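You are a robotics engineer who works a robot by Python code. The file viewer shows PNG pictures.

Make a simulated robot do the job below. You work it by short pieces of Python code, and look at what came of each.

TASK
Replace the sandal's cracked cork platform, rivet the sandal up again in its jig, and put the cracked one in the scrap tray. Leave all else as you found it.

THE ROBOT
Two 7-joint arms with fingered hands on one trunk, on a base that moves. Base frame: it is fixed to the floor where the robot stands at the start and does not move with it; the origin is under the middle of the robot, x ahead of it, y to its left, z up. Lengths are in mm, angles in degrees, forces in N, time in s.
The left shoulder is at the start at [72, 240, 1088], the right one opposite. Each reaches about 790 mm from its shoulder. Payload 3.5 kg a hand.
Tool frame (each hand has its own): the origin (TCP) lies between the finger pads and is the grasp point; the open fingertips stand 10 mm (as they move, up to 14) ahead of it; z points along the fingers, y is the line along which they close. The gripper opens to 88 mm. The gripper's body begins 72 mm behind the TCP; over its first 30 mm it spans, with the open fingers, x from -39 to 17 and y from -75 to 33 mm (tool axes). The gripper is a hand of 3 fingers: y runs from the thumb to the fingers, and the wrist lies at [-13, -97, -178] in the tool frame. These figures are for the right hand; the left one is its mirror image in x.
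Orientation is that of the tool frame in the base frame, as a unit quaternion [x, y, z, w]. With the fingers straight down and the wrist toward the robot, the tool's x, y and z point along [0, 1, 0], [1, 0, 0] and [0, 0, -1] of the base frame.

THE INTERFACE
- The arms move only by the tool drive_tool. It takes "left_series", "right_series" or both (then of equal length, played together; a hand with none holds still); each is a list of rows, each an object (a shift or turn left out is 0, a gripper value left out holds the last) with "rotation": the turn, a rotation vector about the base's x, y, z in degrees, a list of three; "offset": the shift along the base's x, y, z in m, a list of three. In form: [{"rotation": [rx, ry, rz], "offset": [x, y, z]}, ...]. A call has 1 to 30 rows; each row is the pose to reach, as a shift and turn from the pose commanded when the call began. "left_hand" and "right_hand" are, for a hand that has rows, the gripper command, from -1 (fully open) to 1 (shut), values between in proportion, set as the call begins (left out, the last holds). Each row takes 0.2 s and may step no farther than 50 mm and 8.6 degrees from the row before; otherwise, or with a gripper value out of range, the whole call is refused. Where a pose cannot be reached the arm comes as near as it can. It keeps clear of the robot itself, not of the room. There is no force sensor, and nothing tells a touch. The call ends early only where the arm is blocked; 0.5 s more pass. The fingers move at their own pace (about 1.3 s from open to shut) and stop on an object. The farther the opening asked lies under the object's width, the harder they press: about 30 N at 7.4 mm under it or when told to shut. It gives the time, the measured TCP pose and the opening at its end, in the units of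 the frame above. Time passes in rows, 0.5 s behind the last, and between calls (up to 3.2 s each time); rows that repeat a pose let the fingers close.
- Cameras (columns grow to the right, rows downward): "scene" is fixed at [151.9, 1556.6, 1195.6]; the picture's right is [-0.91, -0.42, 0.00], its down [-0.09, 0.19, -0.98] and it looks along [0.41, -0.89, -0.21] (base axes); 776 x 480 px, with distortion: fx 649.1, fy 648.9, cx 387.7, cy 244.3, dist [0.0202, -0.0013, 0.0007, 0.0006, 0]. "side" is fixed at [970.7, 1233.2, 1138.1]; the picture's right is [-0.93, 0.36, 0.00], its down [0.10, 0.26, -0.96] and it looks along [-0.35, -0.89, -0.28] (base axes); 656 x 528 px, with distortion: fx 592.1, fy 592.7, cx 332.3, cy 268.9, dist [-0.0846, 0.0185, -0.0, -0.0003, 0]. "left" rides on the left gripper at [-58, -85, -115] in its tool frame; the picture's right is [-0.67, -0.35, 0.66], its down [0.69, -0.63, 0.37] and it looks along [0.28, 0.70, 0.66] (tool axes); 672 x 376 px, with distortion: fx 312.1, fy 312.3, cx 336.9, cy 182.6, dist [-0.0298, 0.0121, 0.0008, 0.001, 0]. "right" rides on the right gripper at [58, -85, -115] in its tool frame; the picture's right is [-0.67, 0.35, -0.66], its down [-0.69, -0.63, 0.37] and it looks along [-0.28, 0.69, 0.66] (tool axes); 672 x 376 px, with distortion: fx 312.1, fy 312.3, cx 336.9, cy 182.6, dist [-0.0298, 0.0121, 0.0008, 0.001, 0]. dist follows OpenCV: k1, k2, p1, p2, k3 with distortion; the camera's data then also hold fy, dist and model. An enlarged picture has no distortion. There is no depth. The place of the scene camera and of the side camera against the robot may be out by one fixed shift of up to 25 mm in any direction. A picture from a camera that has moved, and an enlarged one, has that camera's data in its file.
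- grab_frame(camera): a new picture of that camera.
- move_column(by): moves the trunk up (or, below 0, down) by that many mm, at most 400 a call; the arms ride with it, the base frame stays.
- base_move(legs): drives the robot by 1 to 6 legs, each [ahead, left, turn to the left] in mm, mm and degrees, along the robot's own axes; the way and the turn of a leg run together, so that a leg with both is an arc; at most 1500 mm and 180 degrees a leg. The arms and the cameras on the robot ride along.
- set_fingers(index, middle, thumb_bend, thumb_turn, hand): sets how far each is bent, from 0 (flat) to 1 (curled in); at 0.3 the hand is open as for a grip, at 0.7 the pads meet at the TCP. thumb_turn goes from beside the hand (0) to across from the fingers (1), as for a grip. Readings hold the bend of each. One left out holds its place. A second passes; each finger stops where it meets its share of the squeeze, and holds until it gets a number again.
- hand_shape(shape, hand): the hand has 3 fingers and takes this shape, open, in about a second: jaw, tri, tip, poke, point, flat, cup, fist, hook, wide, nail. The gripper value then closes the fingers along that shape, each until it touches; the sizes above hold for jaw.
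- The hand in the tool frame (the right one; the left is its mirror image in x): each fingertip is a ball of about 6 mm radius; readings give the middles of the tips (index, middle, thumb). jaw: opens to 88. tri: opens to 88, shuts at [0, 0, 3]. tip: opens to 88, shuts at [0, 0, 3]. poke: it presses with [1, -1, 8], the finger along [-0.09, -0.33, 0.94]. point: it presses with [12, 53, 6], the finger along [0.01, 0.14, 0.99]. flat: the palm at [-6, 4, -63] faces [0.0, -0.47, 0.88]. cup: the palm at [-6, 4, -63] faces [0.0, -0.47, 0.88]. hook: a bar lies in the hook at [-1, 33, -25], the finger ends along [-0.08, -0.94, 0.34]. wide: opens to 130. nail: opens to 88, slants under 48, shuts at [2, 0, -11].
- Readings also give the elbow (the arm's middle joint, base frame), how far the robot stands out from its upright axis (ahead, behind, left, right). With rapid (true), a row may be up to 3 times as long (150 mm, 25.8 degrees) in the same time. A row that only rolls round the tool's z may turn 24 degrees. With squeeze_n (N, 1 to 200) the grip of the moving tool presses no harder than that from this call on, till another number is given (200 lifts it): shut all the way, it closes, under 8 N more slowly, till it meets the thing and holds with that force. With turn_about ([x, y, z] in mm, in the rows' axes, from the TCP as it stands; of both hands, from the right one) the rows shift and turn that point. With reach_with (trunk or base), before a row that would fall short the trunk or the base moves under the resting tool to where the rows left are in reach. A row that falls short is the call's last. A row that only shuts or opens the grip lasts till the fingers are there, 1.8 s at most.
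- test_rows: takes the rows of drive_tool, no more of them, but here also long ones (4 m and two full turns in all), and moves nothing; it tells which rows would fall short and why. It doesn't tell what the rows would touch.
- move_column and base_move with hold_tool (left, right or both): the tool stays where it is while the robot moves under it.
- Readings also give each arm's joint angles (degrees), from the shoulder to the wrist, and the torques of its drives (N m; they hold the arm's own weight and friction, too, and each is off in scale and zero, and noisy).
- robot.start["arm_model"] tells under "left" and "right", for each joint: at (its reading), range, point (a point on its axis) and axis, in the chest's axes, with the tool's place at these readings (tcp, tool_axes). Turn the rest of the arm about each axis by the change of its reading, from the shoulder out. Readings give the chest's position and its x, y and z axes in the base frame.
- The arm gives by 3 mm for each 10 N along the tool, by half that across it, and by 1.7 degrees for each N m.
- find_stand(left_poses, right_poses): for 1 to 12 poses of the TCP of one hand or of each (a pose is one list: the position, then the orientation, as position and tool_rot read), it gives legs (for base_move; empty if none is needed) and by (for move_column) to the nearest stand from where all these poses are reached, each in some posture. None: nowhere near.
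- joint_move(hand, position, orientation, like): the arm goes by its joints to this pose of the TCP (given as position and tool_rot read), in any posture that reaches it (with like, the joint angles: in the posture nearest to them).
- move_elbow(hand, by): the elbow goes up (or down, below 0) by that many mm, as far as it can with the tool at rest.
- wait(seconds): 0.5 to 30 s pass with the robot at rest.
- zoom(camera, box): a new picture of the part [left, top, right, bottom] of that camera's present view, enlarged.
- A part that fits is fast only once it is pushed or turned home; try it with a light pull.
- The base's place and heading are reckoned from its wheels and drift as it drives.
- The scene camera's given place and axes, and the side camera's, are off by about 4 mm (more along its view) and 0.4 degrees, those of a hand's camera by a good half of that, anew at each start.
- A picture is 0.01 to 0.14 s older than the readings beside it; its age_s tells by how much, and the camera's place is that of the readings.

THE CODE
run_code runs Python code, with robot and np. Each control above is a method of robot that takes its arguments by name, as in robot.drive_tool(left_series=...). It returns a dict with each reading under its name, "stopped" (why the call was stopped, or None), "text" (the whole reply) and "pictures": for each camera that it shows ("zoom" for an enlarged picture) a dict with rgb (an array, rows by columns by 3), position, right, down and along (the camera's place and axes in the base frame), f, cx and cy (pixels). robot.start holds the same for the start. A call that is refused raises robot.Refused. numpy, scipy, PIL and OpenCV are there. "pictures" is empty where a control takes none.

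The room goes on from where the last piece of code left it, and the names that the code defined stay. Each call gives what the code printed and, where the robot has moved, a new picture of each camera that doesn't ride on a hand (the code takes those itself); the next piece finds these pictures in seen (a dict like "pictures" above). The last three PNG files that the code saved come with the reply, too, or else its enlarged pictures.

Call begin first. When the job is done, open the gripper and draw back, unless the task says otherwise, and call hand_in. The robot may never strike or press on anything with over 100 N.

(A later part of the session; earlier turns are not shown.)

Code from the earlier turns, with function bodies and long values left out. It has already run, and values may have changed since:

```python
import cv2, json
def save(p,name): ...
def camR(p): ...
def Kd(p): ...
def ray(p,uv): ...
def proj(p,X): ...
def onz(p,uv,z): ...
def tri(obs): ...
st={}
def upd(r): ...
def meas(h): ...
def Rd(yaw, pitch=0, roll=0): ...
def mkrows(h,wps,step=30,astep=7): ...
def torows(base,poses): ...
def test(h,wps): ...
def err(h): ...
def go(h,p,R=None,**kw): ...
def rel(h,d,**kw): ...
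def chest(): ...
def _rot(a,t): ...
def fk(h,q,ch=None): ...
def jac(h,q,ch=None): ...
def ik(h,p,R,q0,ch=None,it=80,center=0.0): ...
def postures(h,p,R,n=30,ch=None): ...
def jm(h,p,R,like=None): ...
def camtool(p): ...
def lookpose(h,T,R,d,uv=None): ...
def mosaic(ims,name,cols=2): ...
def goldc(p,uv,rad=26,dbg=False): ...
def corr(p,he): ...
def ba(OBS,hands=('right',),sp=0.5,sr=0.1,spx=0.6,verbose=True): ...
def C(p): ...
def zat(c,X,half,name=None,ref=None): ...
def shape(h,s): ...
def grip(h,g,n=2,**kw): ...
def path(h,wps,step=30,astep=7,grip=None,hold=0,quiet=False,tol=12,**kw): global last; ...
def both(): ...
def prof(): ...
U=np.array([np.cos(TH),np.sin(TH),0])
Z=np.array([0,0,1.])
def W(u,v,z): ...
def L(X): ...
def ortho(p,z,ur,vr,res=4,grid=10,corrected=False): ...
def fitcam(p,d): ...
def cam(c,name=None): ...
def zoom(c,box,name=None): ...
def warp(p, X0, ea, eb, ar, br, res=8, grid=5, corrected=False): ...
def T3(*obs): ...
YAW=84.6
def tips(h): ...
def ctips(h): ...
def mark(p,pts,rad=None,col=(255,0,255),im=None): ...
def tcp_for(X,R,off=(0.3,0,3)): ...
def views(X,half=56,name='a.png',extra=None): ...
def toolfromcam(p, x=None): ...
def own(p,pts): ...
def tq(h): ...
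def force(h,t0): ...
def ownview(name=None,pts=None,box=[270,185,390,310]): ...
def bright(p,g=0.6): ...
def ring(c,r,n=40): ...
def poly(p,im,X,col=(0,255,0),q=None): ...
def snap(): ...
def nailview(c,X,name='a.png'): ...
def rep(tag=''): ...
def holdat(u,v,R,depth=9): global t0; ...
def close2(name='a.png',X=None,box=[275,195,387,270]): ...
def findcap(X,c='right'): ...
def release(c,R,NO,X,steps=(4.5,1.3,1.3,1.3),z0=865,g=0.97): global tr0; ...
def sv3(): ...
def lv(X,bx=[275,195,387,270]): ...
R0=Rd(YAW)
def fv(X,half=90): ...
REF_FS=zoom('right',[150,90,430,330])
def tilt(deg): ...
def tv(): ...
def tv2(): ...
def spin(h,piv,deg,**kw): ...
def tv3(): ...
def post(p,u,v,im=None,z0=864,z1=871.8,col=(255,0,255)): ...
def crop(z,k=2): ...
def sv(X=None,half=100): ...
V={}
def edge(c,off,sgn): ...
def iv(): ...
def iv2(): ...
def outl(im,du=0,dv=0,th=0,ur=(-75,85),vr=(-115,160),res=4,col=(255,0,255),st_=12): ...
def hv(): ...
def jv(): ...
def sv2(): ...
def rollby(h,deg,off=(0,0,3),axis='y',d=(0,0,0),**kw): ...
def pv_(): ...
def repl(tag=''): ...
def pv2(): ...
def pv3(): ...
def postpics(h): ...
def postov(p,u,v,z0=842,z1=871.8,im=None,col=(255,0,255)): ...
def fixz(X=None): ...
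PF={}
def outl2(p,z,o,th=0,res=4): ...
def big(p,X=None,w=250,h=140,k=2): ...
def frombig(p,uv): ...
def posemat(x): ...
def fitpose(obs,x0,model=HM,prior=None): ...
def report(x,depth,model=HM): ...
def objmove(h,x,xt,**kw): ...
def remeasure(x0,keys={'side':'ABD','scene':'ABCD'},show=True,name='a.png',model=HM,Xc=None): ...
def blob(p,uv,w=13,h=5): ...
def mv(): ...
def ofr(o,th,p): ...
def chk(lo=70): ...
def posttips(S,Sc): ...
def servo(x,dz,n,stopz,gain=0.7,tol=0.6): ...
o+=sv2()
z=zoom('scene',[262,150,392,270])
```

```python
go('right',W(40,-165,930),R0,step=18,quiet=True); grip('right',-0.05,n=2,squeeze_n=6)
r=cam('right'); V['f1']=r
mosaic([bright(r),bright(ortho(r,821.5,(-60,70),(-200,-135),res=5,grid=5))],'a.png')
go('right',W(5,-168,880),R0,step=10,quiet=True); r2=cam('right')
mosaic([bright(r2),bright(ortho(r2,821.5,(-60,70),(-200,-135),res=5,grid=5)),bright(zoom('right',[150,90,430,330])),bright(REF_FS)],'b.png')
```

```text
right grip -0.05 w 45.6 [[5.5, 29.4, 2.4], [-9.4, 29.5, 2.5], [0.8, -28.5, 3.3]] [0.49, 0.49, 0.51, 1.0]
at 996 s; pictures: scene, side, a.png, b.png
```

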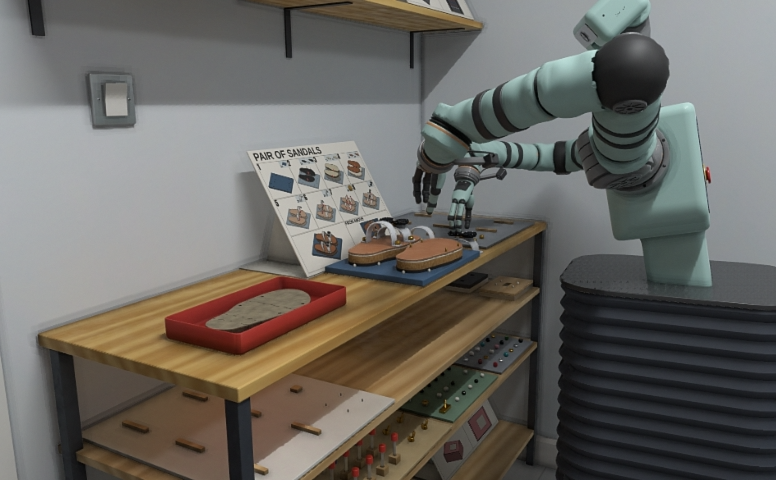

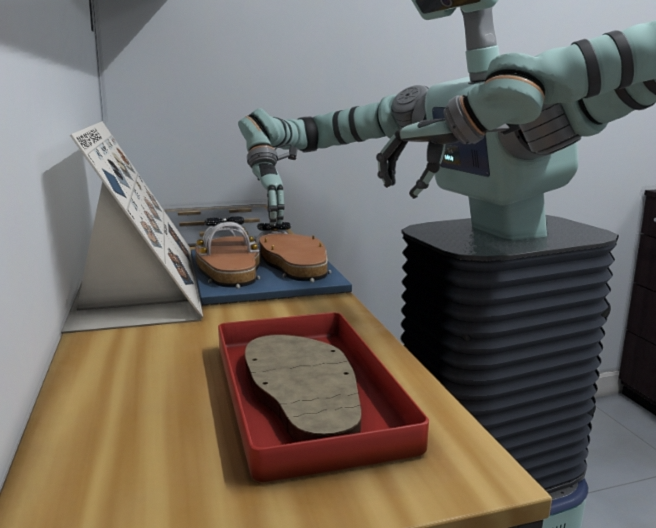

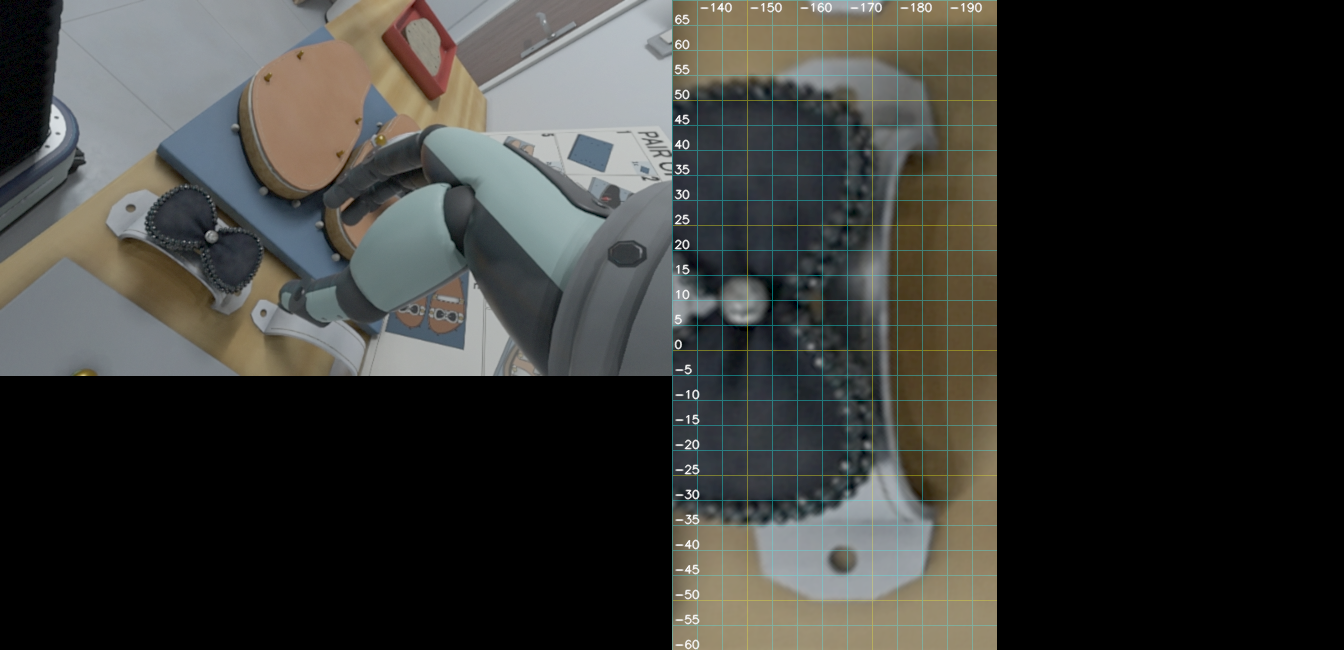

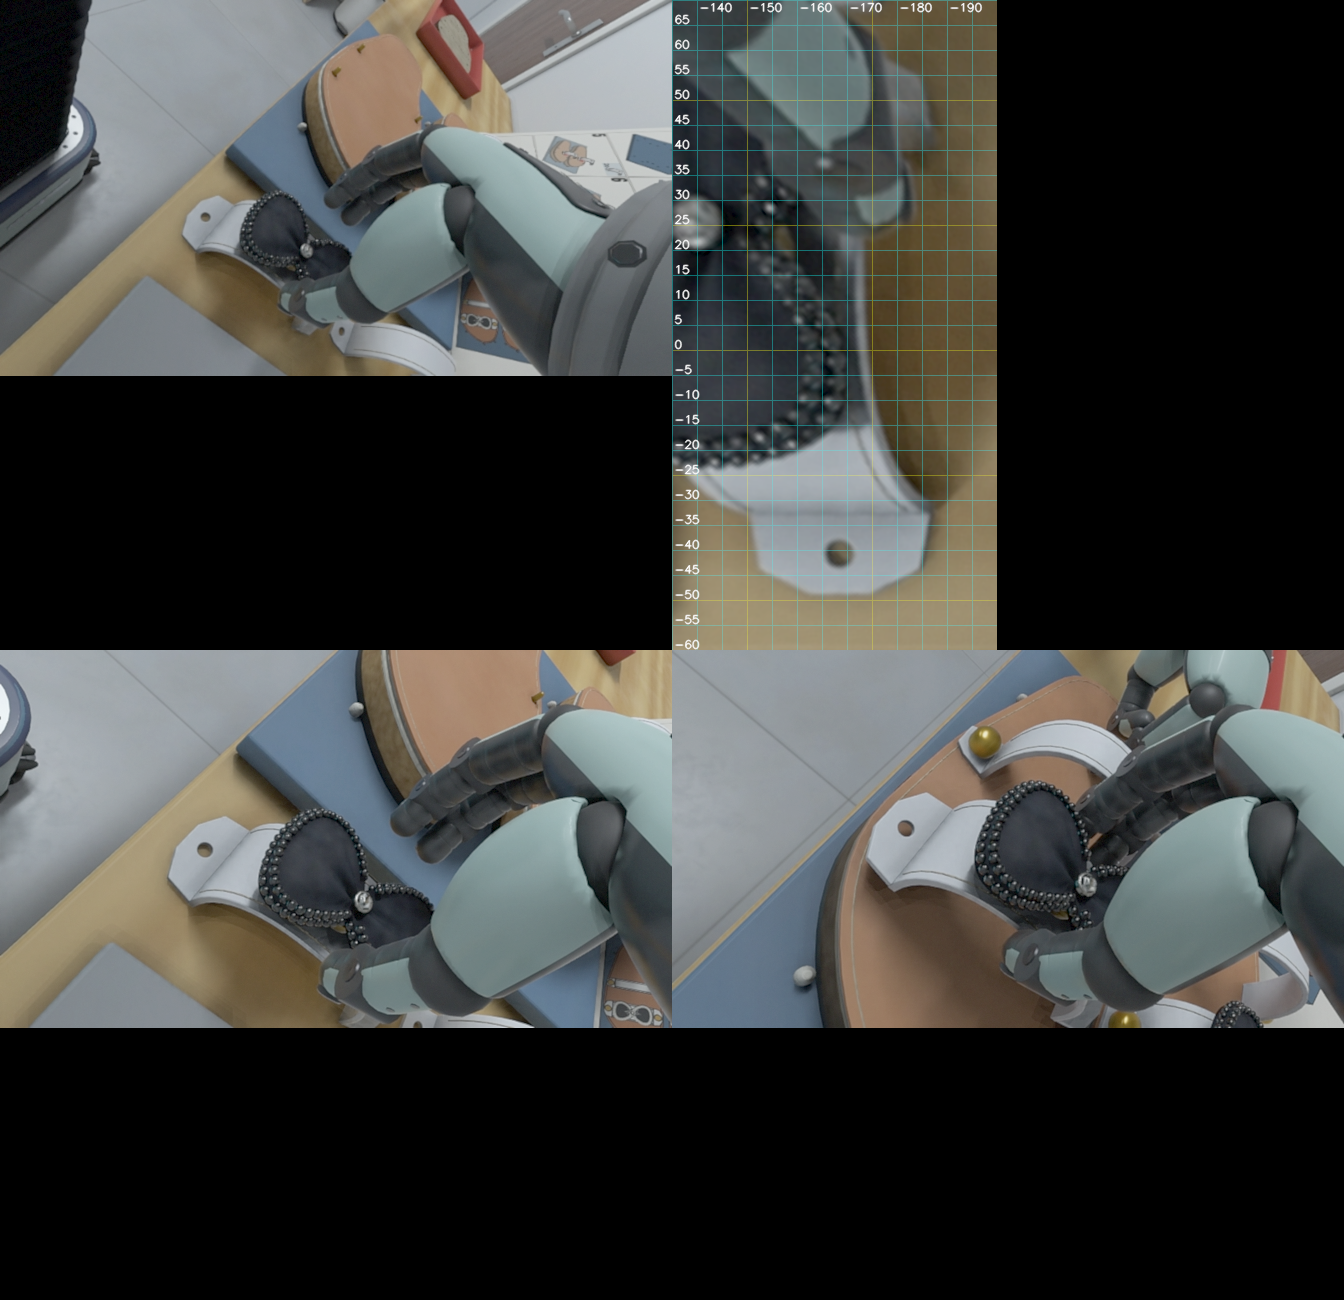

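```python
go('right',W(3.4,-168.8,866),R0,step=4,quiet=True); go('right',W(3.4,-168.8,854.8),R0,step=2,quiet=True); tr0=tq('right')
o=[bright(zoom('right',[150,90,430,330]))]
grip('right',0.38,n=5,squeeze_n=6); rep(); o+=[bright(zoom('right',[150,90,430,330]))]
rel('right',[0,0,12],step=2,quiet=True); rep(); o+=[bright(zoom('right',[150,90,430,330])),bright(REF_FS)]
mosaic(o,'a.png')
```

```text
right grip 0.38 w 32.1 [[5.0, 21.2, 3.2], [-9.0, 22.6, 3.1], [-0.5, -23.5, 3.0]] [0.56, 0.56, 0.55, 1.0]
 [   3.4 -168.8  854.8] [ 0.67 -0.56  0.  ] 32.1 [ 5.  21.2  3.2] [ -0.5 -23.5   3. ] F [ 0.11  0.24 -0.44] FL 26.4
 [   3.4 -168.8  866.8] [0.17 0.74 0.6 ] 32.1 [ 5.  21.2  3.2] [ -0.5 -23.5   3. ] F [ 0.38  1.12 -1.43] FL 24.9
at 1002 s; pictures: scene, side, a.png
```

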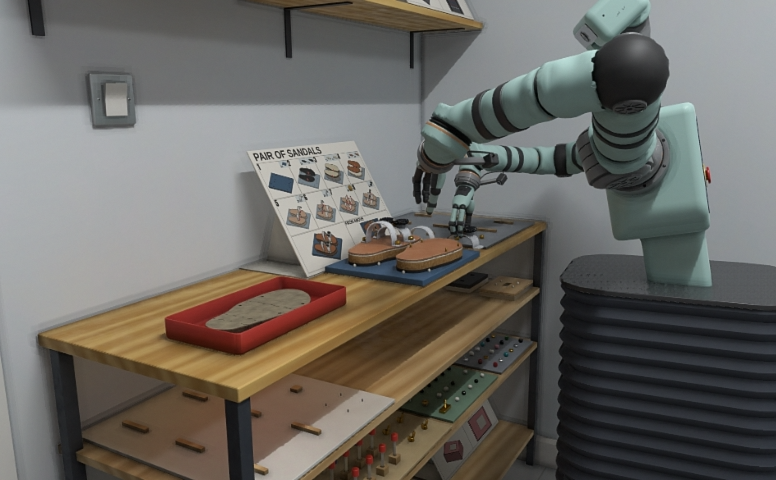

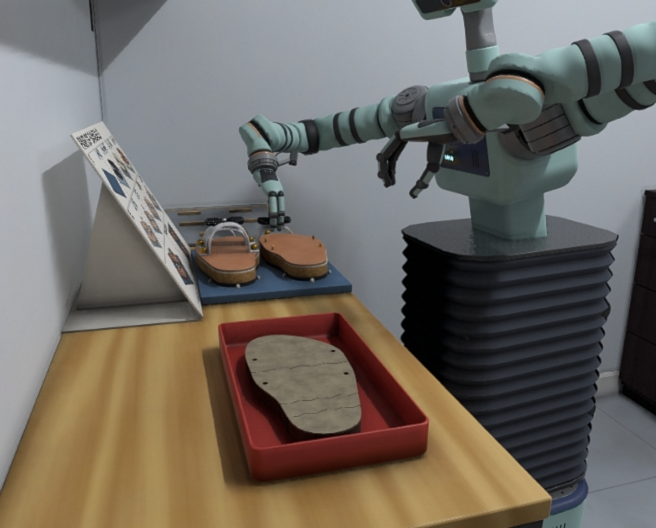

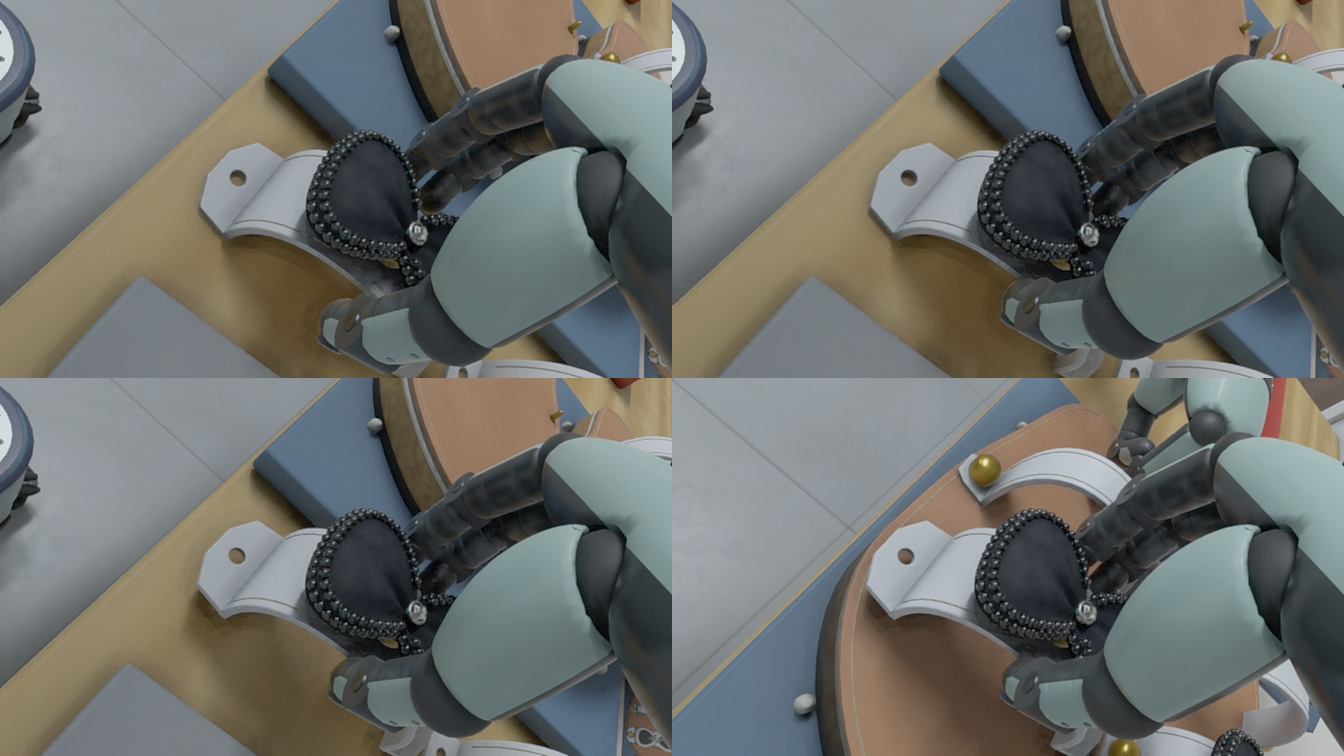

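```python
go('right',W(3,-165,925),R0,step=8,quiet=True); go('right',W(-1.3,-31.2,925),R0,step=12,quiet=True)
go('right',W(-1.3,-31.2,913),R0,step=3,quiet=True); tr0=tq('right'); rep()
Xs=W(0,-30,880)
S1,Sc1=fixz(Xs); mosaic([big(S1,Xs),big(Sc1,Xs)],'a.png',1)
mosaic([bright(zat('right',W(-46,-31,875),56)),bright(zat('left',W(-46,-31,875),56))],'b.png')
```

```text
[ -1.3 -31.2 913. ] [0.2  0.11 0.1 ] 32.2 [ 5.  21.2  3.2] [  0.9 -23.3   2. ] F [-0. -0. -0.] FL 26.2
at 1008 s; pictures: scene, side, a.png, b.png
```

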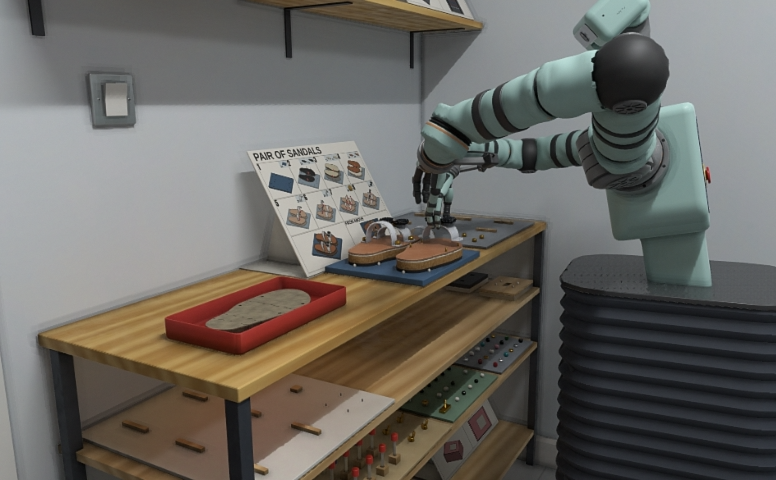

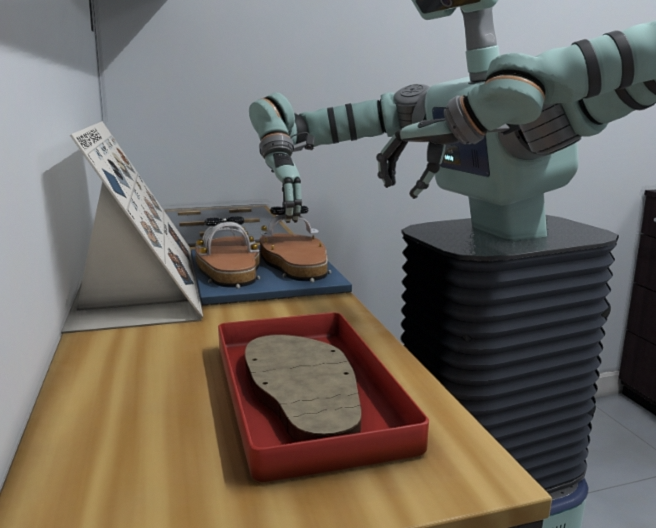

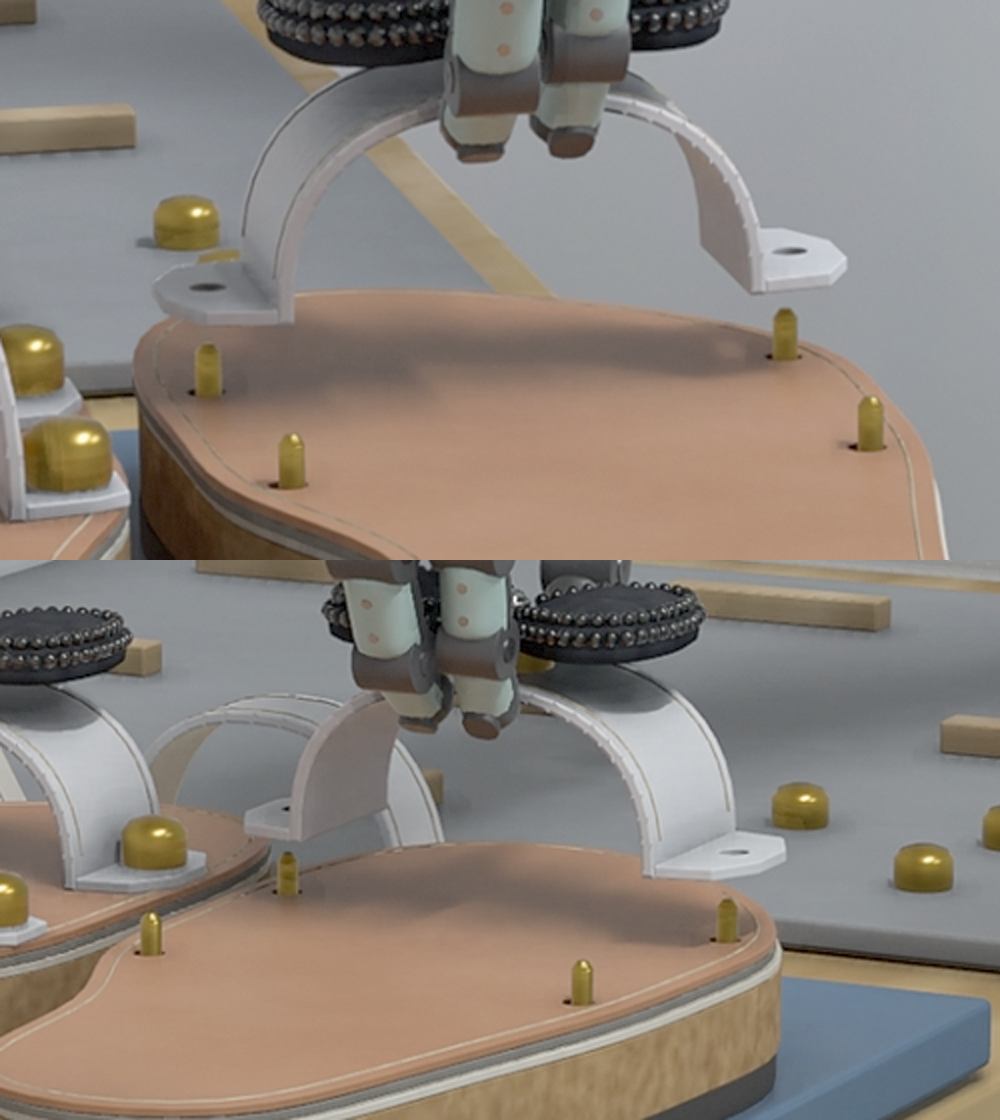

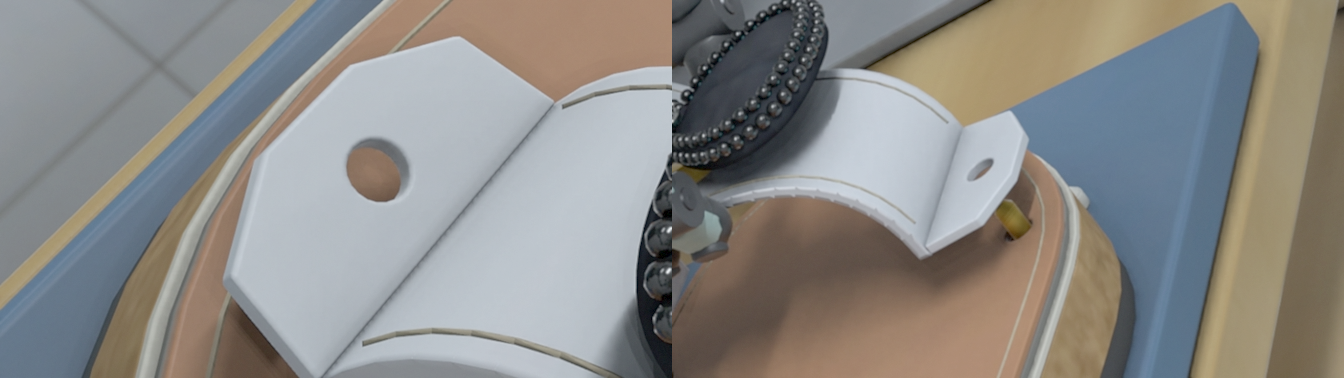

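```python
def TB(a,b,S=None,Sc=None):
    S=S1 if S is None else S; Sc=Sc1 if Sc is None else Sc
    return T3((S,frombig(S,a)+0.5),(Sc,frombig(Sc,b)+0.5))[0]
for k,a,b in [('A',(871,395),(583,399)),('B',(785,307),(728,337)),('C',(291,432),(151,352)),('D',(207,343),(288,291))]: print(k,TB(a,b),PF[k])
def blobbox(p,uv,w=13,h=5):
    g=p['rgb'].astype(np.float32).mean(2); x,y=int(round(uv[0])),int(round(uv[1])); Wd,Hh=w+12,h+10
    s=g[y-Hh:y+Hh+1,x-Wd:x+Wd+1]
    cl=cv2.morphologyEx(s,cv2.MORPH_CLOSE,np.ones((9,1),np.uint8)); bh=(cl-s)/cl
    s4=cv2.resize(bh,None,fx=4,fy=4,interpolation=cv2.INTER_CUBIC)
    core=s4[(Hh-h)*4:(Hh+h+1)*4,(Wd-w)*4:(Wd+w+1)*4]; th=max(0.07,0.22*core.max())
    n,lab,stt,cen=cv2.connectedComponentsWithStats((s4>th).astype(np.uint8))
    c0=np.array([Wd*4+1.5,Hh*4+1.5]); sc=[(min(stt[k,4],400))/(1+((cen[k]-c0)**2*[1,9]).sum()/500) for k in range(1,n)]
    k=1+int(np.argmax(sc)); return stt[k,0]/4-0.5+x-Wd,(stt[k,0]+stt[k,2])/4-0.5+x-Wd,(cen[k,1]+0.5)/4-0.5+y-Hh
def strapholes(Xn,Xf,name='a.png'):
    Xs=W(0,Xn[1],Xn[2]); S,Sc=fixz(Xs); out=[]; mk={'side':[],'scene':[]}
    for X,far in ((Xn,0),(Xf,1)):
        l,r,y=blobbox(S,proj(C(S),W(*X))[0],10,4); a=np.array([(l+r)/2,y])
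        uv=proj(C(Sc),W(*X))[0]; l2,r2,y2=blobbox(Sc,uv-[3*far,0],6 if far else 10,3)
        b=np.array([l2+7.0,y2]) if far else np.array([(l2+r2)/2,y2])
        P,res=T3((S,a+0.5),(Sc,b+0.5)); out.append(P); mk['side'].append(a); mk['scene'].append(b); print('   w',round(r-l,1),round(r2-l2,1),'res',res.max().round(2),P)
    ims=[]
    for p in (S,Sc):
        im=big(p,Xs,250,100)
        for uv in mk[p['hand']]: c=(uv-p['off']+0.5)*2-0.5; cv2.drawMarker(im,(int(round(c[0])),int(round(c[1]))),(255,0,255),cv2.MARKER_CROSS,9,1)
        ims.append(im)
    mosaic(ims,name,1); return out
hn=TB((790,251),(734,293)); hf=TB((207,287),(292,249)); print(hn,hf)
hn,hf=strapholes(hn,hf)
```

```text
A [-44.43  28.66 873.09] [-44.1   29.09 873.17]
B [-45.99 -31.7  873.19] [-46.   -31.37 873.08]
C [ 43.89  28.8  872.85] [ 43.97  28.89 872.85]
D [ 46.32 -31.63 872.87] [ 46.09 -31.4  873.06]
[-46.94 -32.01 881.88] [ 45.92 -32.51 881.28]
   w 17.0 15.0 res 0.13 [-47.01 -32.32 881.91]
   w 18.8 4.2 res 0.07 [ 45.7  -33.66 881.09]
at 1008 s; pictures: a.png
```

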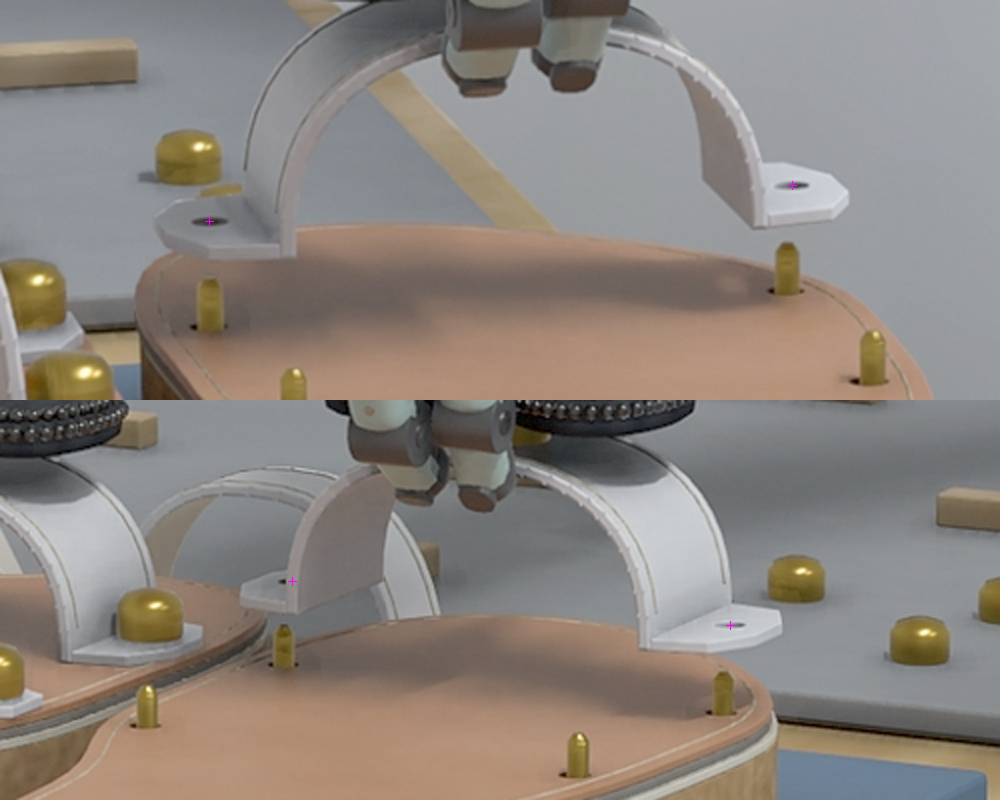

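```python
cf=TB((293,323),(301,281)); cn=TB((750,294),(643,318)); print(cf,cn,np.degrees(np.arctan2(cf[1]-cn[1],cf[0]-cn[0])))
a=cv2.resize(bright(Sc1)[int(Sc1['off'][1]+105):int(Sc1['off'][1]+175),int(Sc1['off'][0]+110):int(Sc1['off'][0]+180)],None,fx=8,fy=8,interpolation=cv2.INTER_CUBIC)
b=cv2.resize(bright(Sc1)[int(Sc1['off'][1]+125):int(Sc1['off'][1]+195),int(Sc1['off'][0]+315):int(Sc1['off'][0]+400)],None,fx=8,fy=8,interpolation=cv2.INTER_CUBIC)
mosaic([a,b],'a.png')
```

```text
[ 35.49 -15.89 878.87] [-36.26 -14.83 879.3 ] -0.8431732740554297
at 1008 s; pictures: a.png
```

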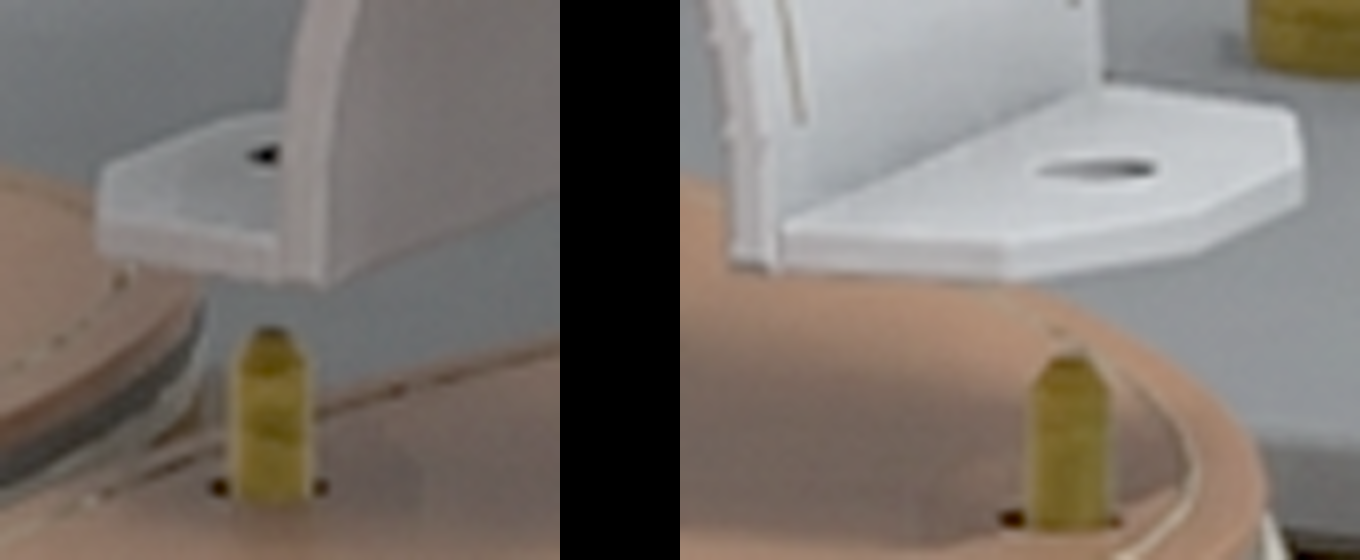

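```python
PF.update({'A':np.array([-44.3,28.8,873.1]),'B':np.array([-46.0,-31.6,873.1]),'C':np.array([43.9,28.8,872.9]),'D':np.array([46.2,-31.5,873.0])})
def strapservo(hn,hf,kn,kf,n,dz=1.5,stopz=874.3,gain=0.75):
    for i in range(n):
        m=(hn+hf)/2; t=(PF[kn]+PF[kf])/2; e=(t-m)[:2]
        ey=np.degrees(np.arctan2(*(PF[kf]-PF[kn])[[1,0]])-np.arctan2(*(hf-hn)[[1,0]])); big_=max(np.abs(e).max(),abs(ey)*0.8)
        low=min(hn[2],hf[2])-2.5
        d=dz if (big_<0.8 or low>875.2) else 0
        x=np.r_[m,0,0,0]; xt=x+np.r_[gain*e,-d,0,0,gain*ey*(abs(ey)>0.3)]
        objmove('right',x,xt,step=0.7,astep=0.5,quiet=True)
        M=posemat(xt); hn,hf=strapholes(xt[:3]+M@(hn-m),xt[:3]+M@(hf-m)); print(i,'off',(hn-PF[kn]).round(1),(hf-PF[kf]).round(1),st['right_gripper_width'])
        if max(hn[2],hf[2])<stopz: break
    return hn,hf
hn,hf=strapservo(hn,hf,'B','D',3)
```

```text
w 17.2 15.5 res 0.12 [-46.86 -31.59 880.04]
   w 18.8 4.8 res 0.05 [ 45.83 -32.26 879.07]
0 off [-0.9  0.   6.9] [-0.4 -0.8  6.1] 32.2
   w 17.5 15.2 res 0.12 [-45.99 -32.11 878.77]
   w 18.5 5.2 res 0.06 [ 46.67 -31.8  877.78]
1 off [ 0.  -0.5  5.7] [ 0.5 -0.3  4.8] 32.2
   w 17.5 15.0 res 0.11 [-46.54 -31.71 877.91]
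   w 18.8 5.2 res 0.03 [ 46.19 -31.3  876.94]
2 off [-0.5 -0.1  4.8] [-0.   0.2  3.9] 32.2
at 1011 s; pictures: scene, side, a.png
```

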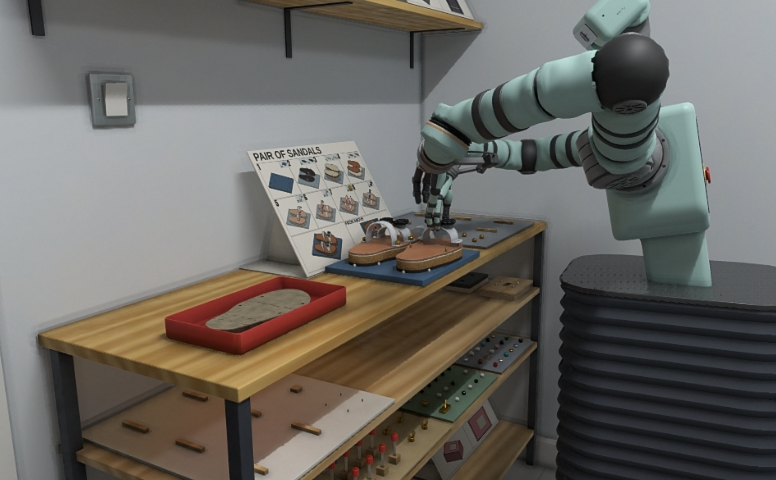

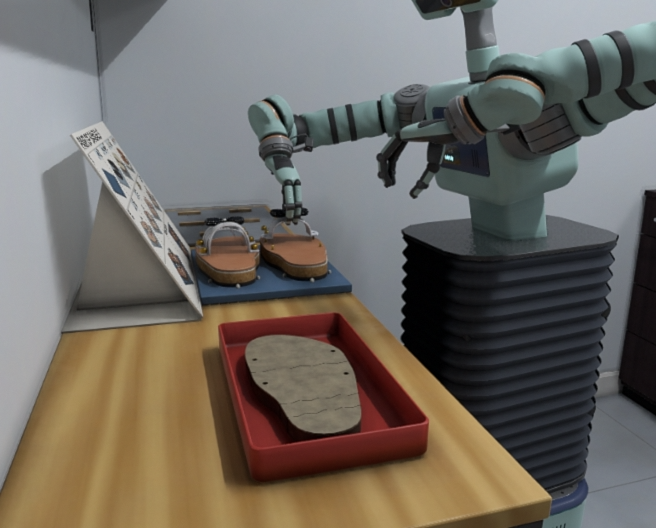

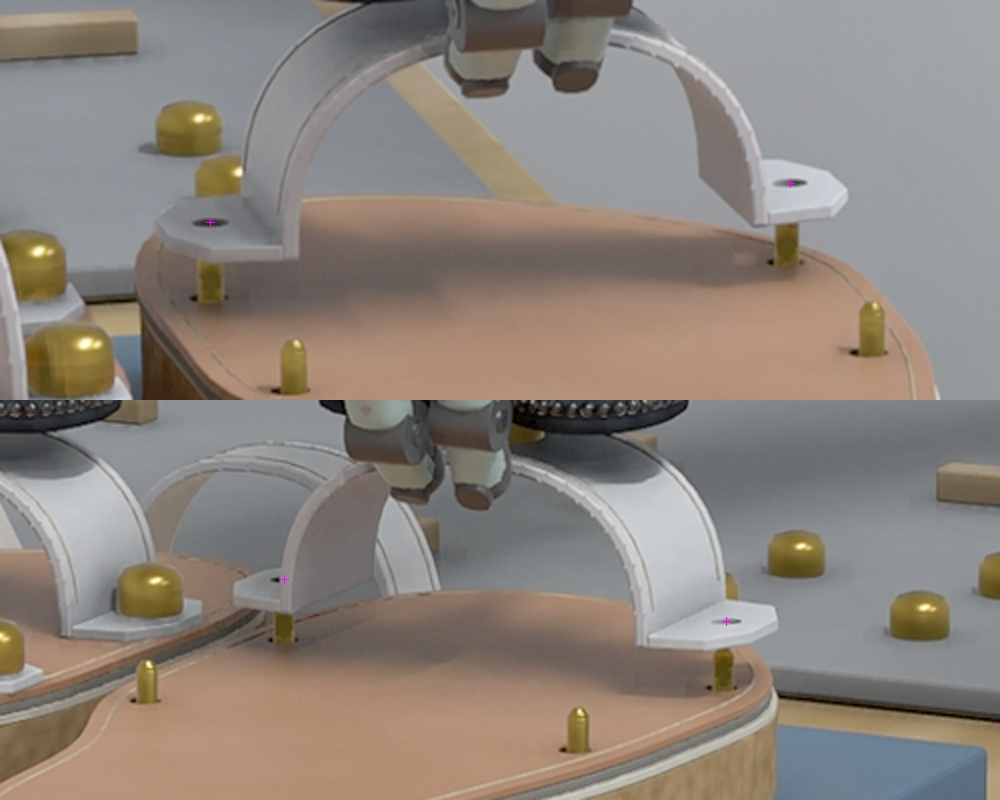

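```python
hn,hf=strapservo(hn,hf,'B','D',2)
rel('right',[0,0,-3],step=1,quiet=True); rep()
Xs=W(0,-30,872); S1,Sc1=fixz(Xs); mosaic([big(S1,Xs,250,100),big(Sc1,Xs,250,100)],'a.png',1)
```

```text
w 17.8 15.2 res 0.11 [-46.12 -32.18 876.01]
   w 18.5 5.5 res 0.04 [ 46.52 -31.76 875.04]
0 off [-0.1 -0.6  2.9] [ 0.3 -0.3  2. ] 32.2
   w 17.8 15.5 res 0.11 [-46.03 -31.62 874.04]
   w 19.0 5.0 res 0.05 [ 46.57 -31.42 873.  ]
1 off [-0.  -0.   0.9] [0.4 0.1 0. ] 32.2
 [ -0.35 -29.26 902.5 ] [0.88 0.37 0.8 ] 32.2 [ 5.  21.2  3.2] [  0.9 -23.3   2. ] F [-0.15 -0.41 -1.02] FL 26.4
at 1014 s; pictures: scene, side, a.png
```

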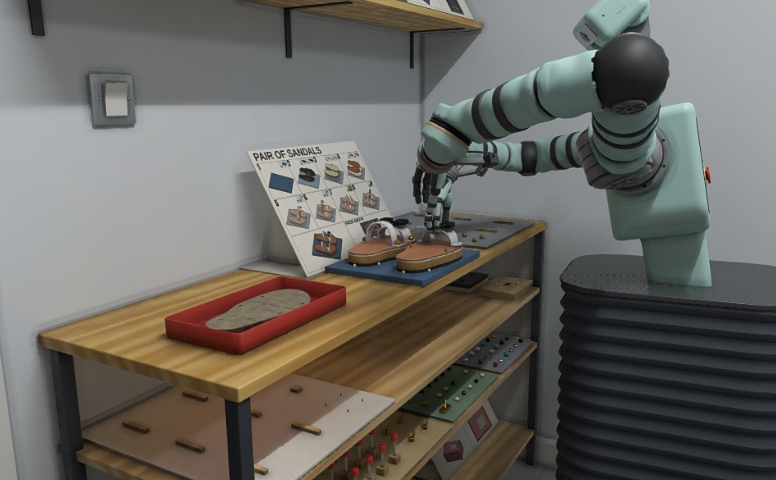

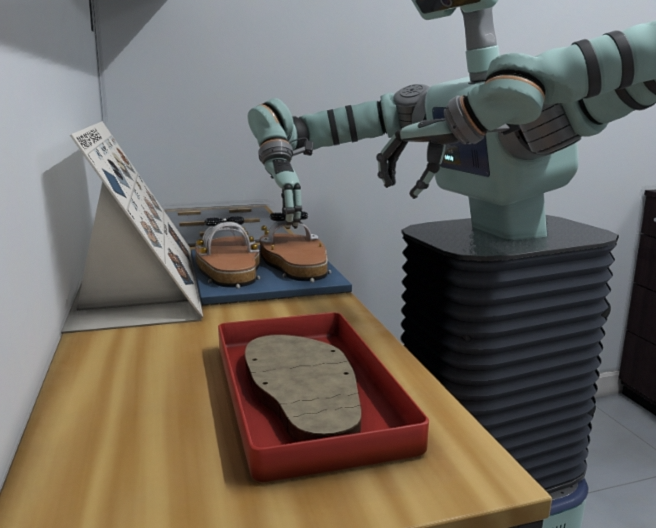

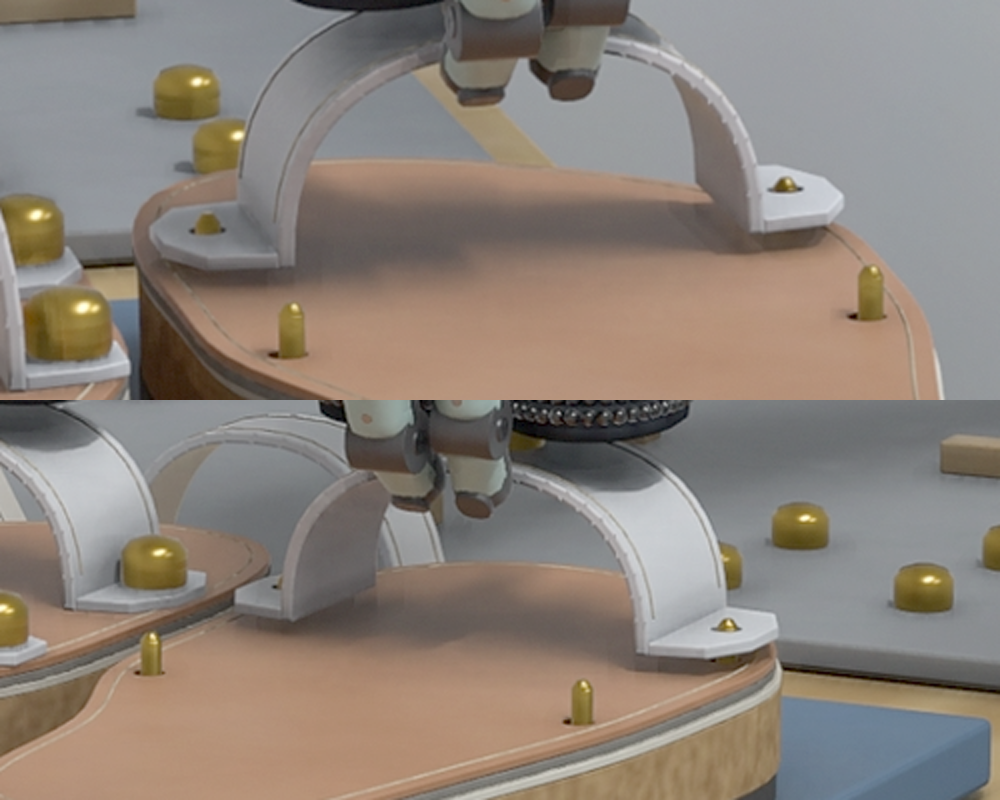

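```python
rel('right',[0,0,-2.6],step=1,quiet=True); grip('right',-0.1,n=4,squeeze_n=6)
rel('right',[0,0,25],step=3,quiet=True); rel('right',[0,0,30],step=10,quiet=True)
S1,Sc1=fixz(Xs); mosaic([big(S1,Xs,250,100),big(Sc1,Xs,250,100)],'a.png',1)
go('right',W(30,-165,960),R0,step=18,quiet=True); go('right',W(150,-170,935),R0,step=15,quiet=True); grip('right',0.25,n=2,squeeze_n=5)
r=cam('right'); V['f2']=r
mosaic([bright(r),bright(ortho(r,821.5,(55,185),(-200,-135),res=5,grid=5))],'b.png')
```

```text
right grip -0.1 w 47.3 [[5.0, 29.1, 3.2], [-9.7, 30.4, 3.3], [0.6, -31.3, 3.1]] [0.49, 0.48, 0.48, 1.0]
right grip 0.25 w 32.3 [[4.7, 21.9, 3.7], [-9.5, 22.3, 2.7], [0.0, -22.6, 1.9]] [0.55, 0.56, 0.55, 1.0]
at 1026 s; pictures: scene, side, a.png, b.png
```

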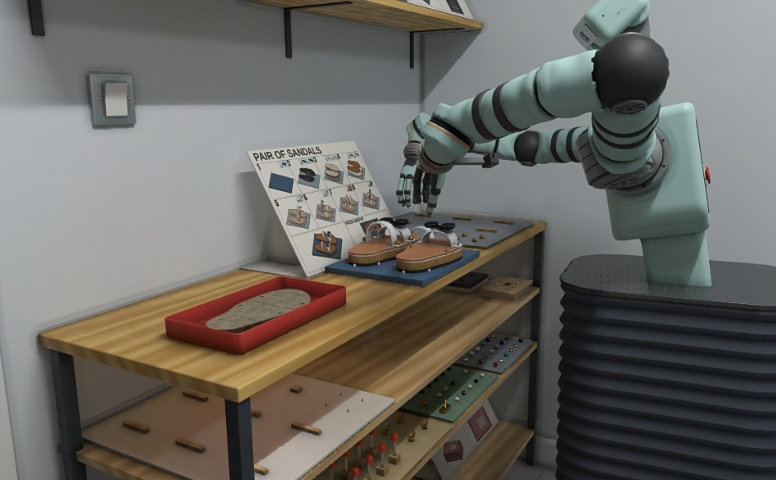

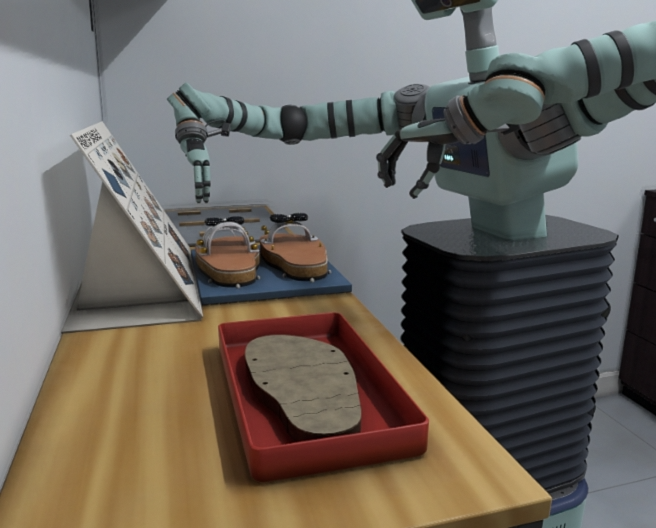

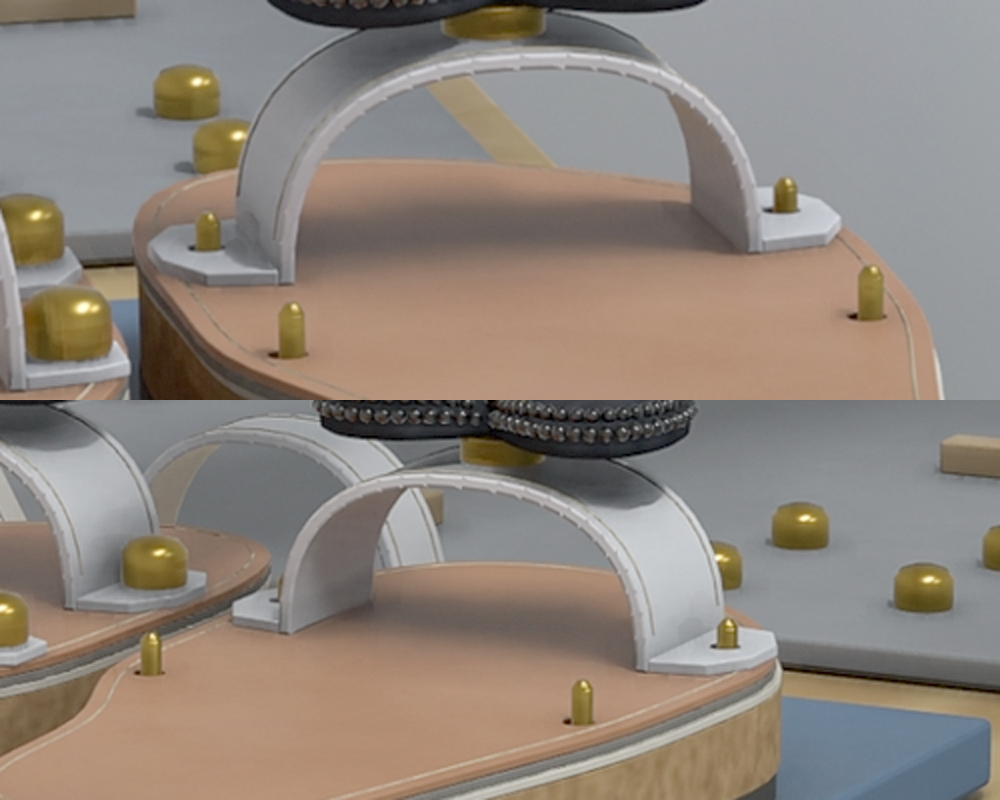

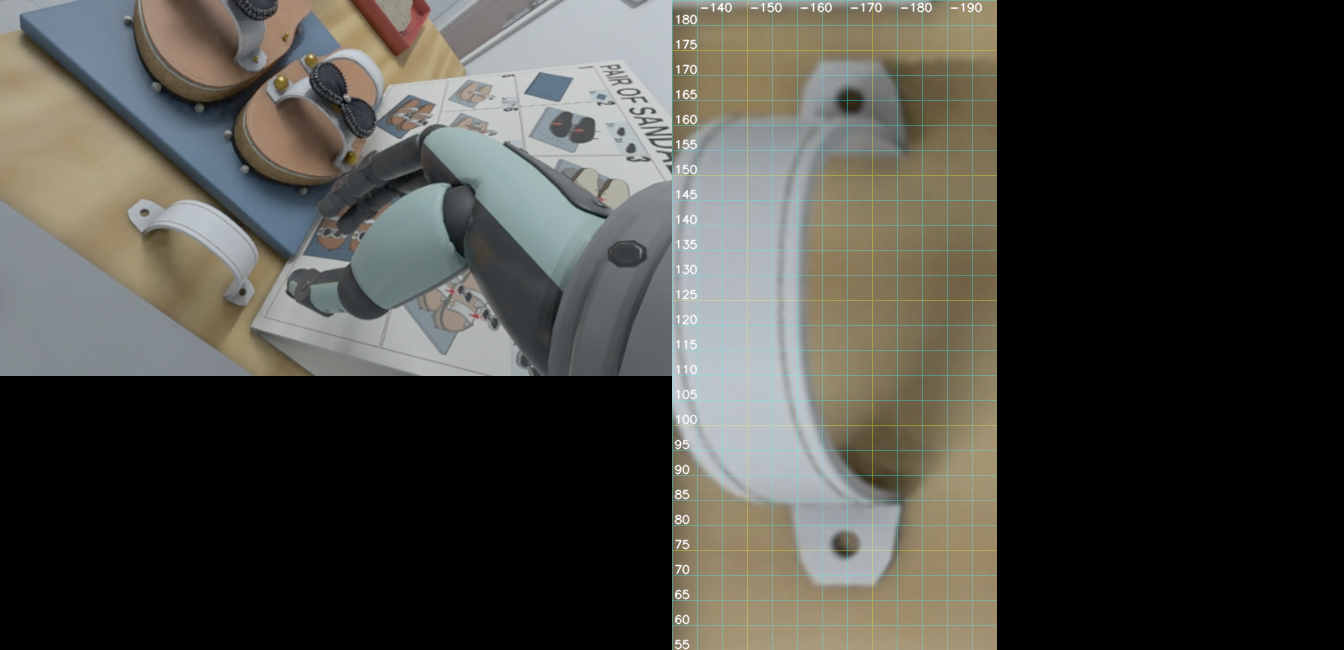

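```python
Rs=Rd(YAW-0.6)
go('right',W(119.2,-170.1,890),Rs,step=10,quiet=True); go('right',W(119.2,-170.1,872.8),Rs,step=3,quiet=True); tr0=tq('right')
o=[bright(zoom('right',[170,150,410,340]))]
grip('right',0.6,n=5,squeeze_n=4); grip('right',0.68,n=3,squeeze_n=5); rep(); o+=[bright(zoom('right',[170,150,410,340]))]
rel('right',[0,0,12],step=2,quiet=True); rep(); o+=[bright(zoom('right',[170,150,410,340]))]
mosaic(o,'a.png')
```

```text
right grip 0.6 w 21.5 [[5.0, 14.8, 3.0], [-8.3, 16.5, 2.4], [-0.3, -15.9, 1.8]] [0.62, 0.61, 0.6, 1.0]
right grip 0.68 w 21.5 [[5.0, 14.8, 3.0], [-8.3, 16.5, 2.4], [-0.3, -15.9, 1.8]] [0.62, 0.61, 0.6, 1.0]
 [ 119.2 -170.1  872.8] [-0.39  1.23  0.5 ] 21.5 [ 5.  14.8  3. ] [ -0.3 -15.9   1.8] F [-1.23 -0.69  0.32] FL 25.7
 [ 119.2 -170.1  884.8] [ 0.31  0.63 -0.3 ] 21.5 [ 5.  14.8  3. ] [ -0.3 -15.9   1.8] F [-1.58 -0.52 -0.34] FL 26.5
at 1034 s; pictures: scene, side, a.png
```

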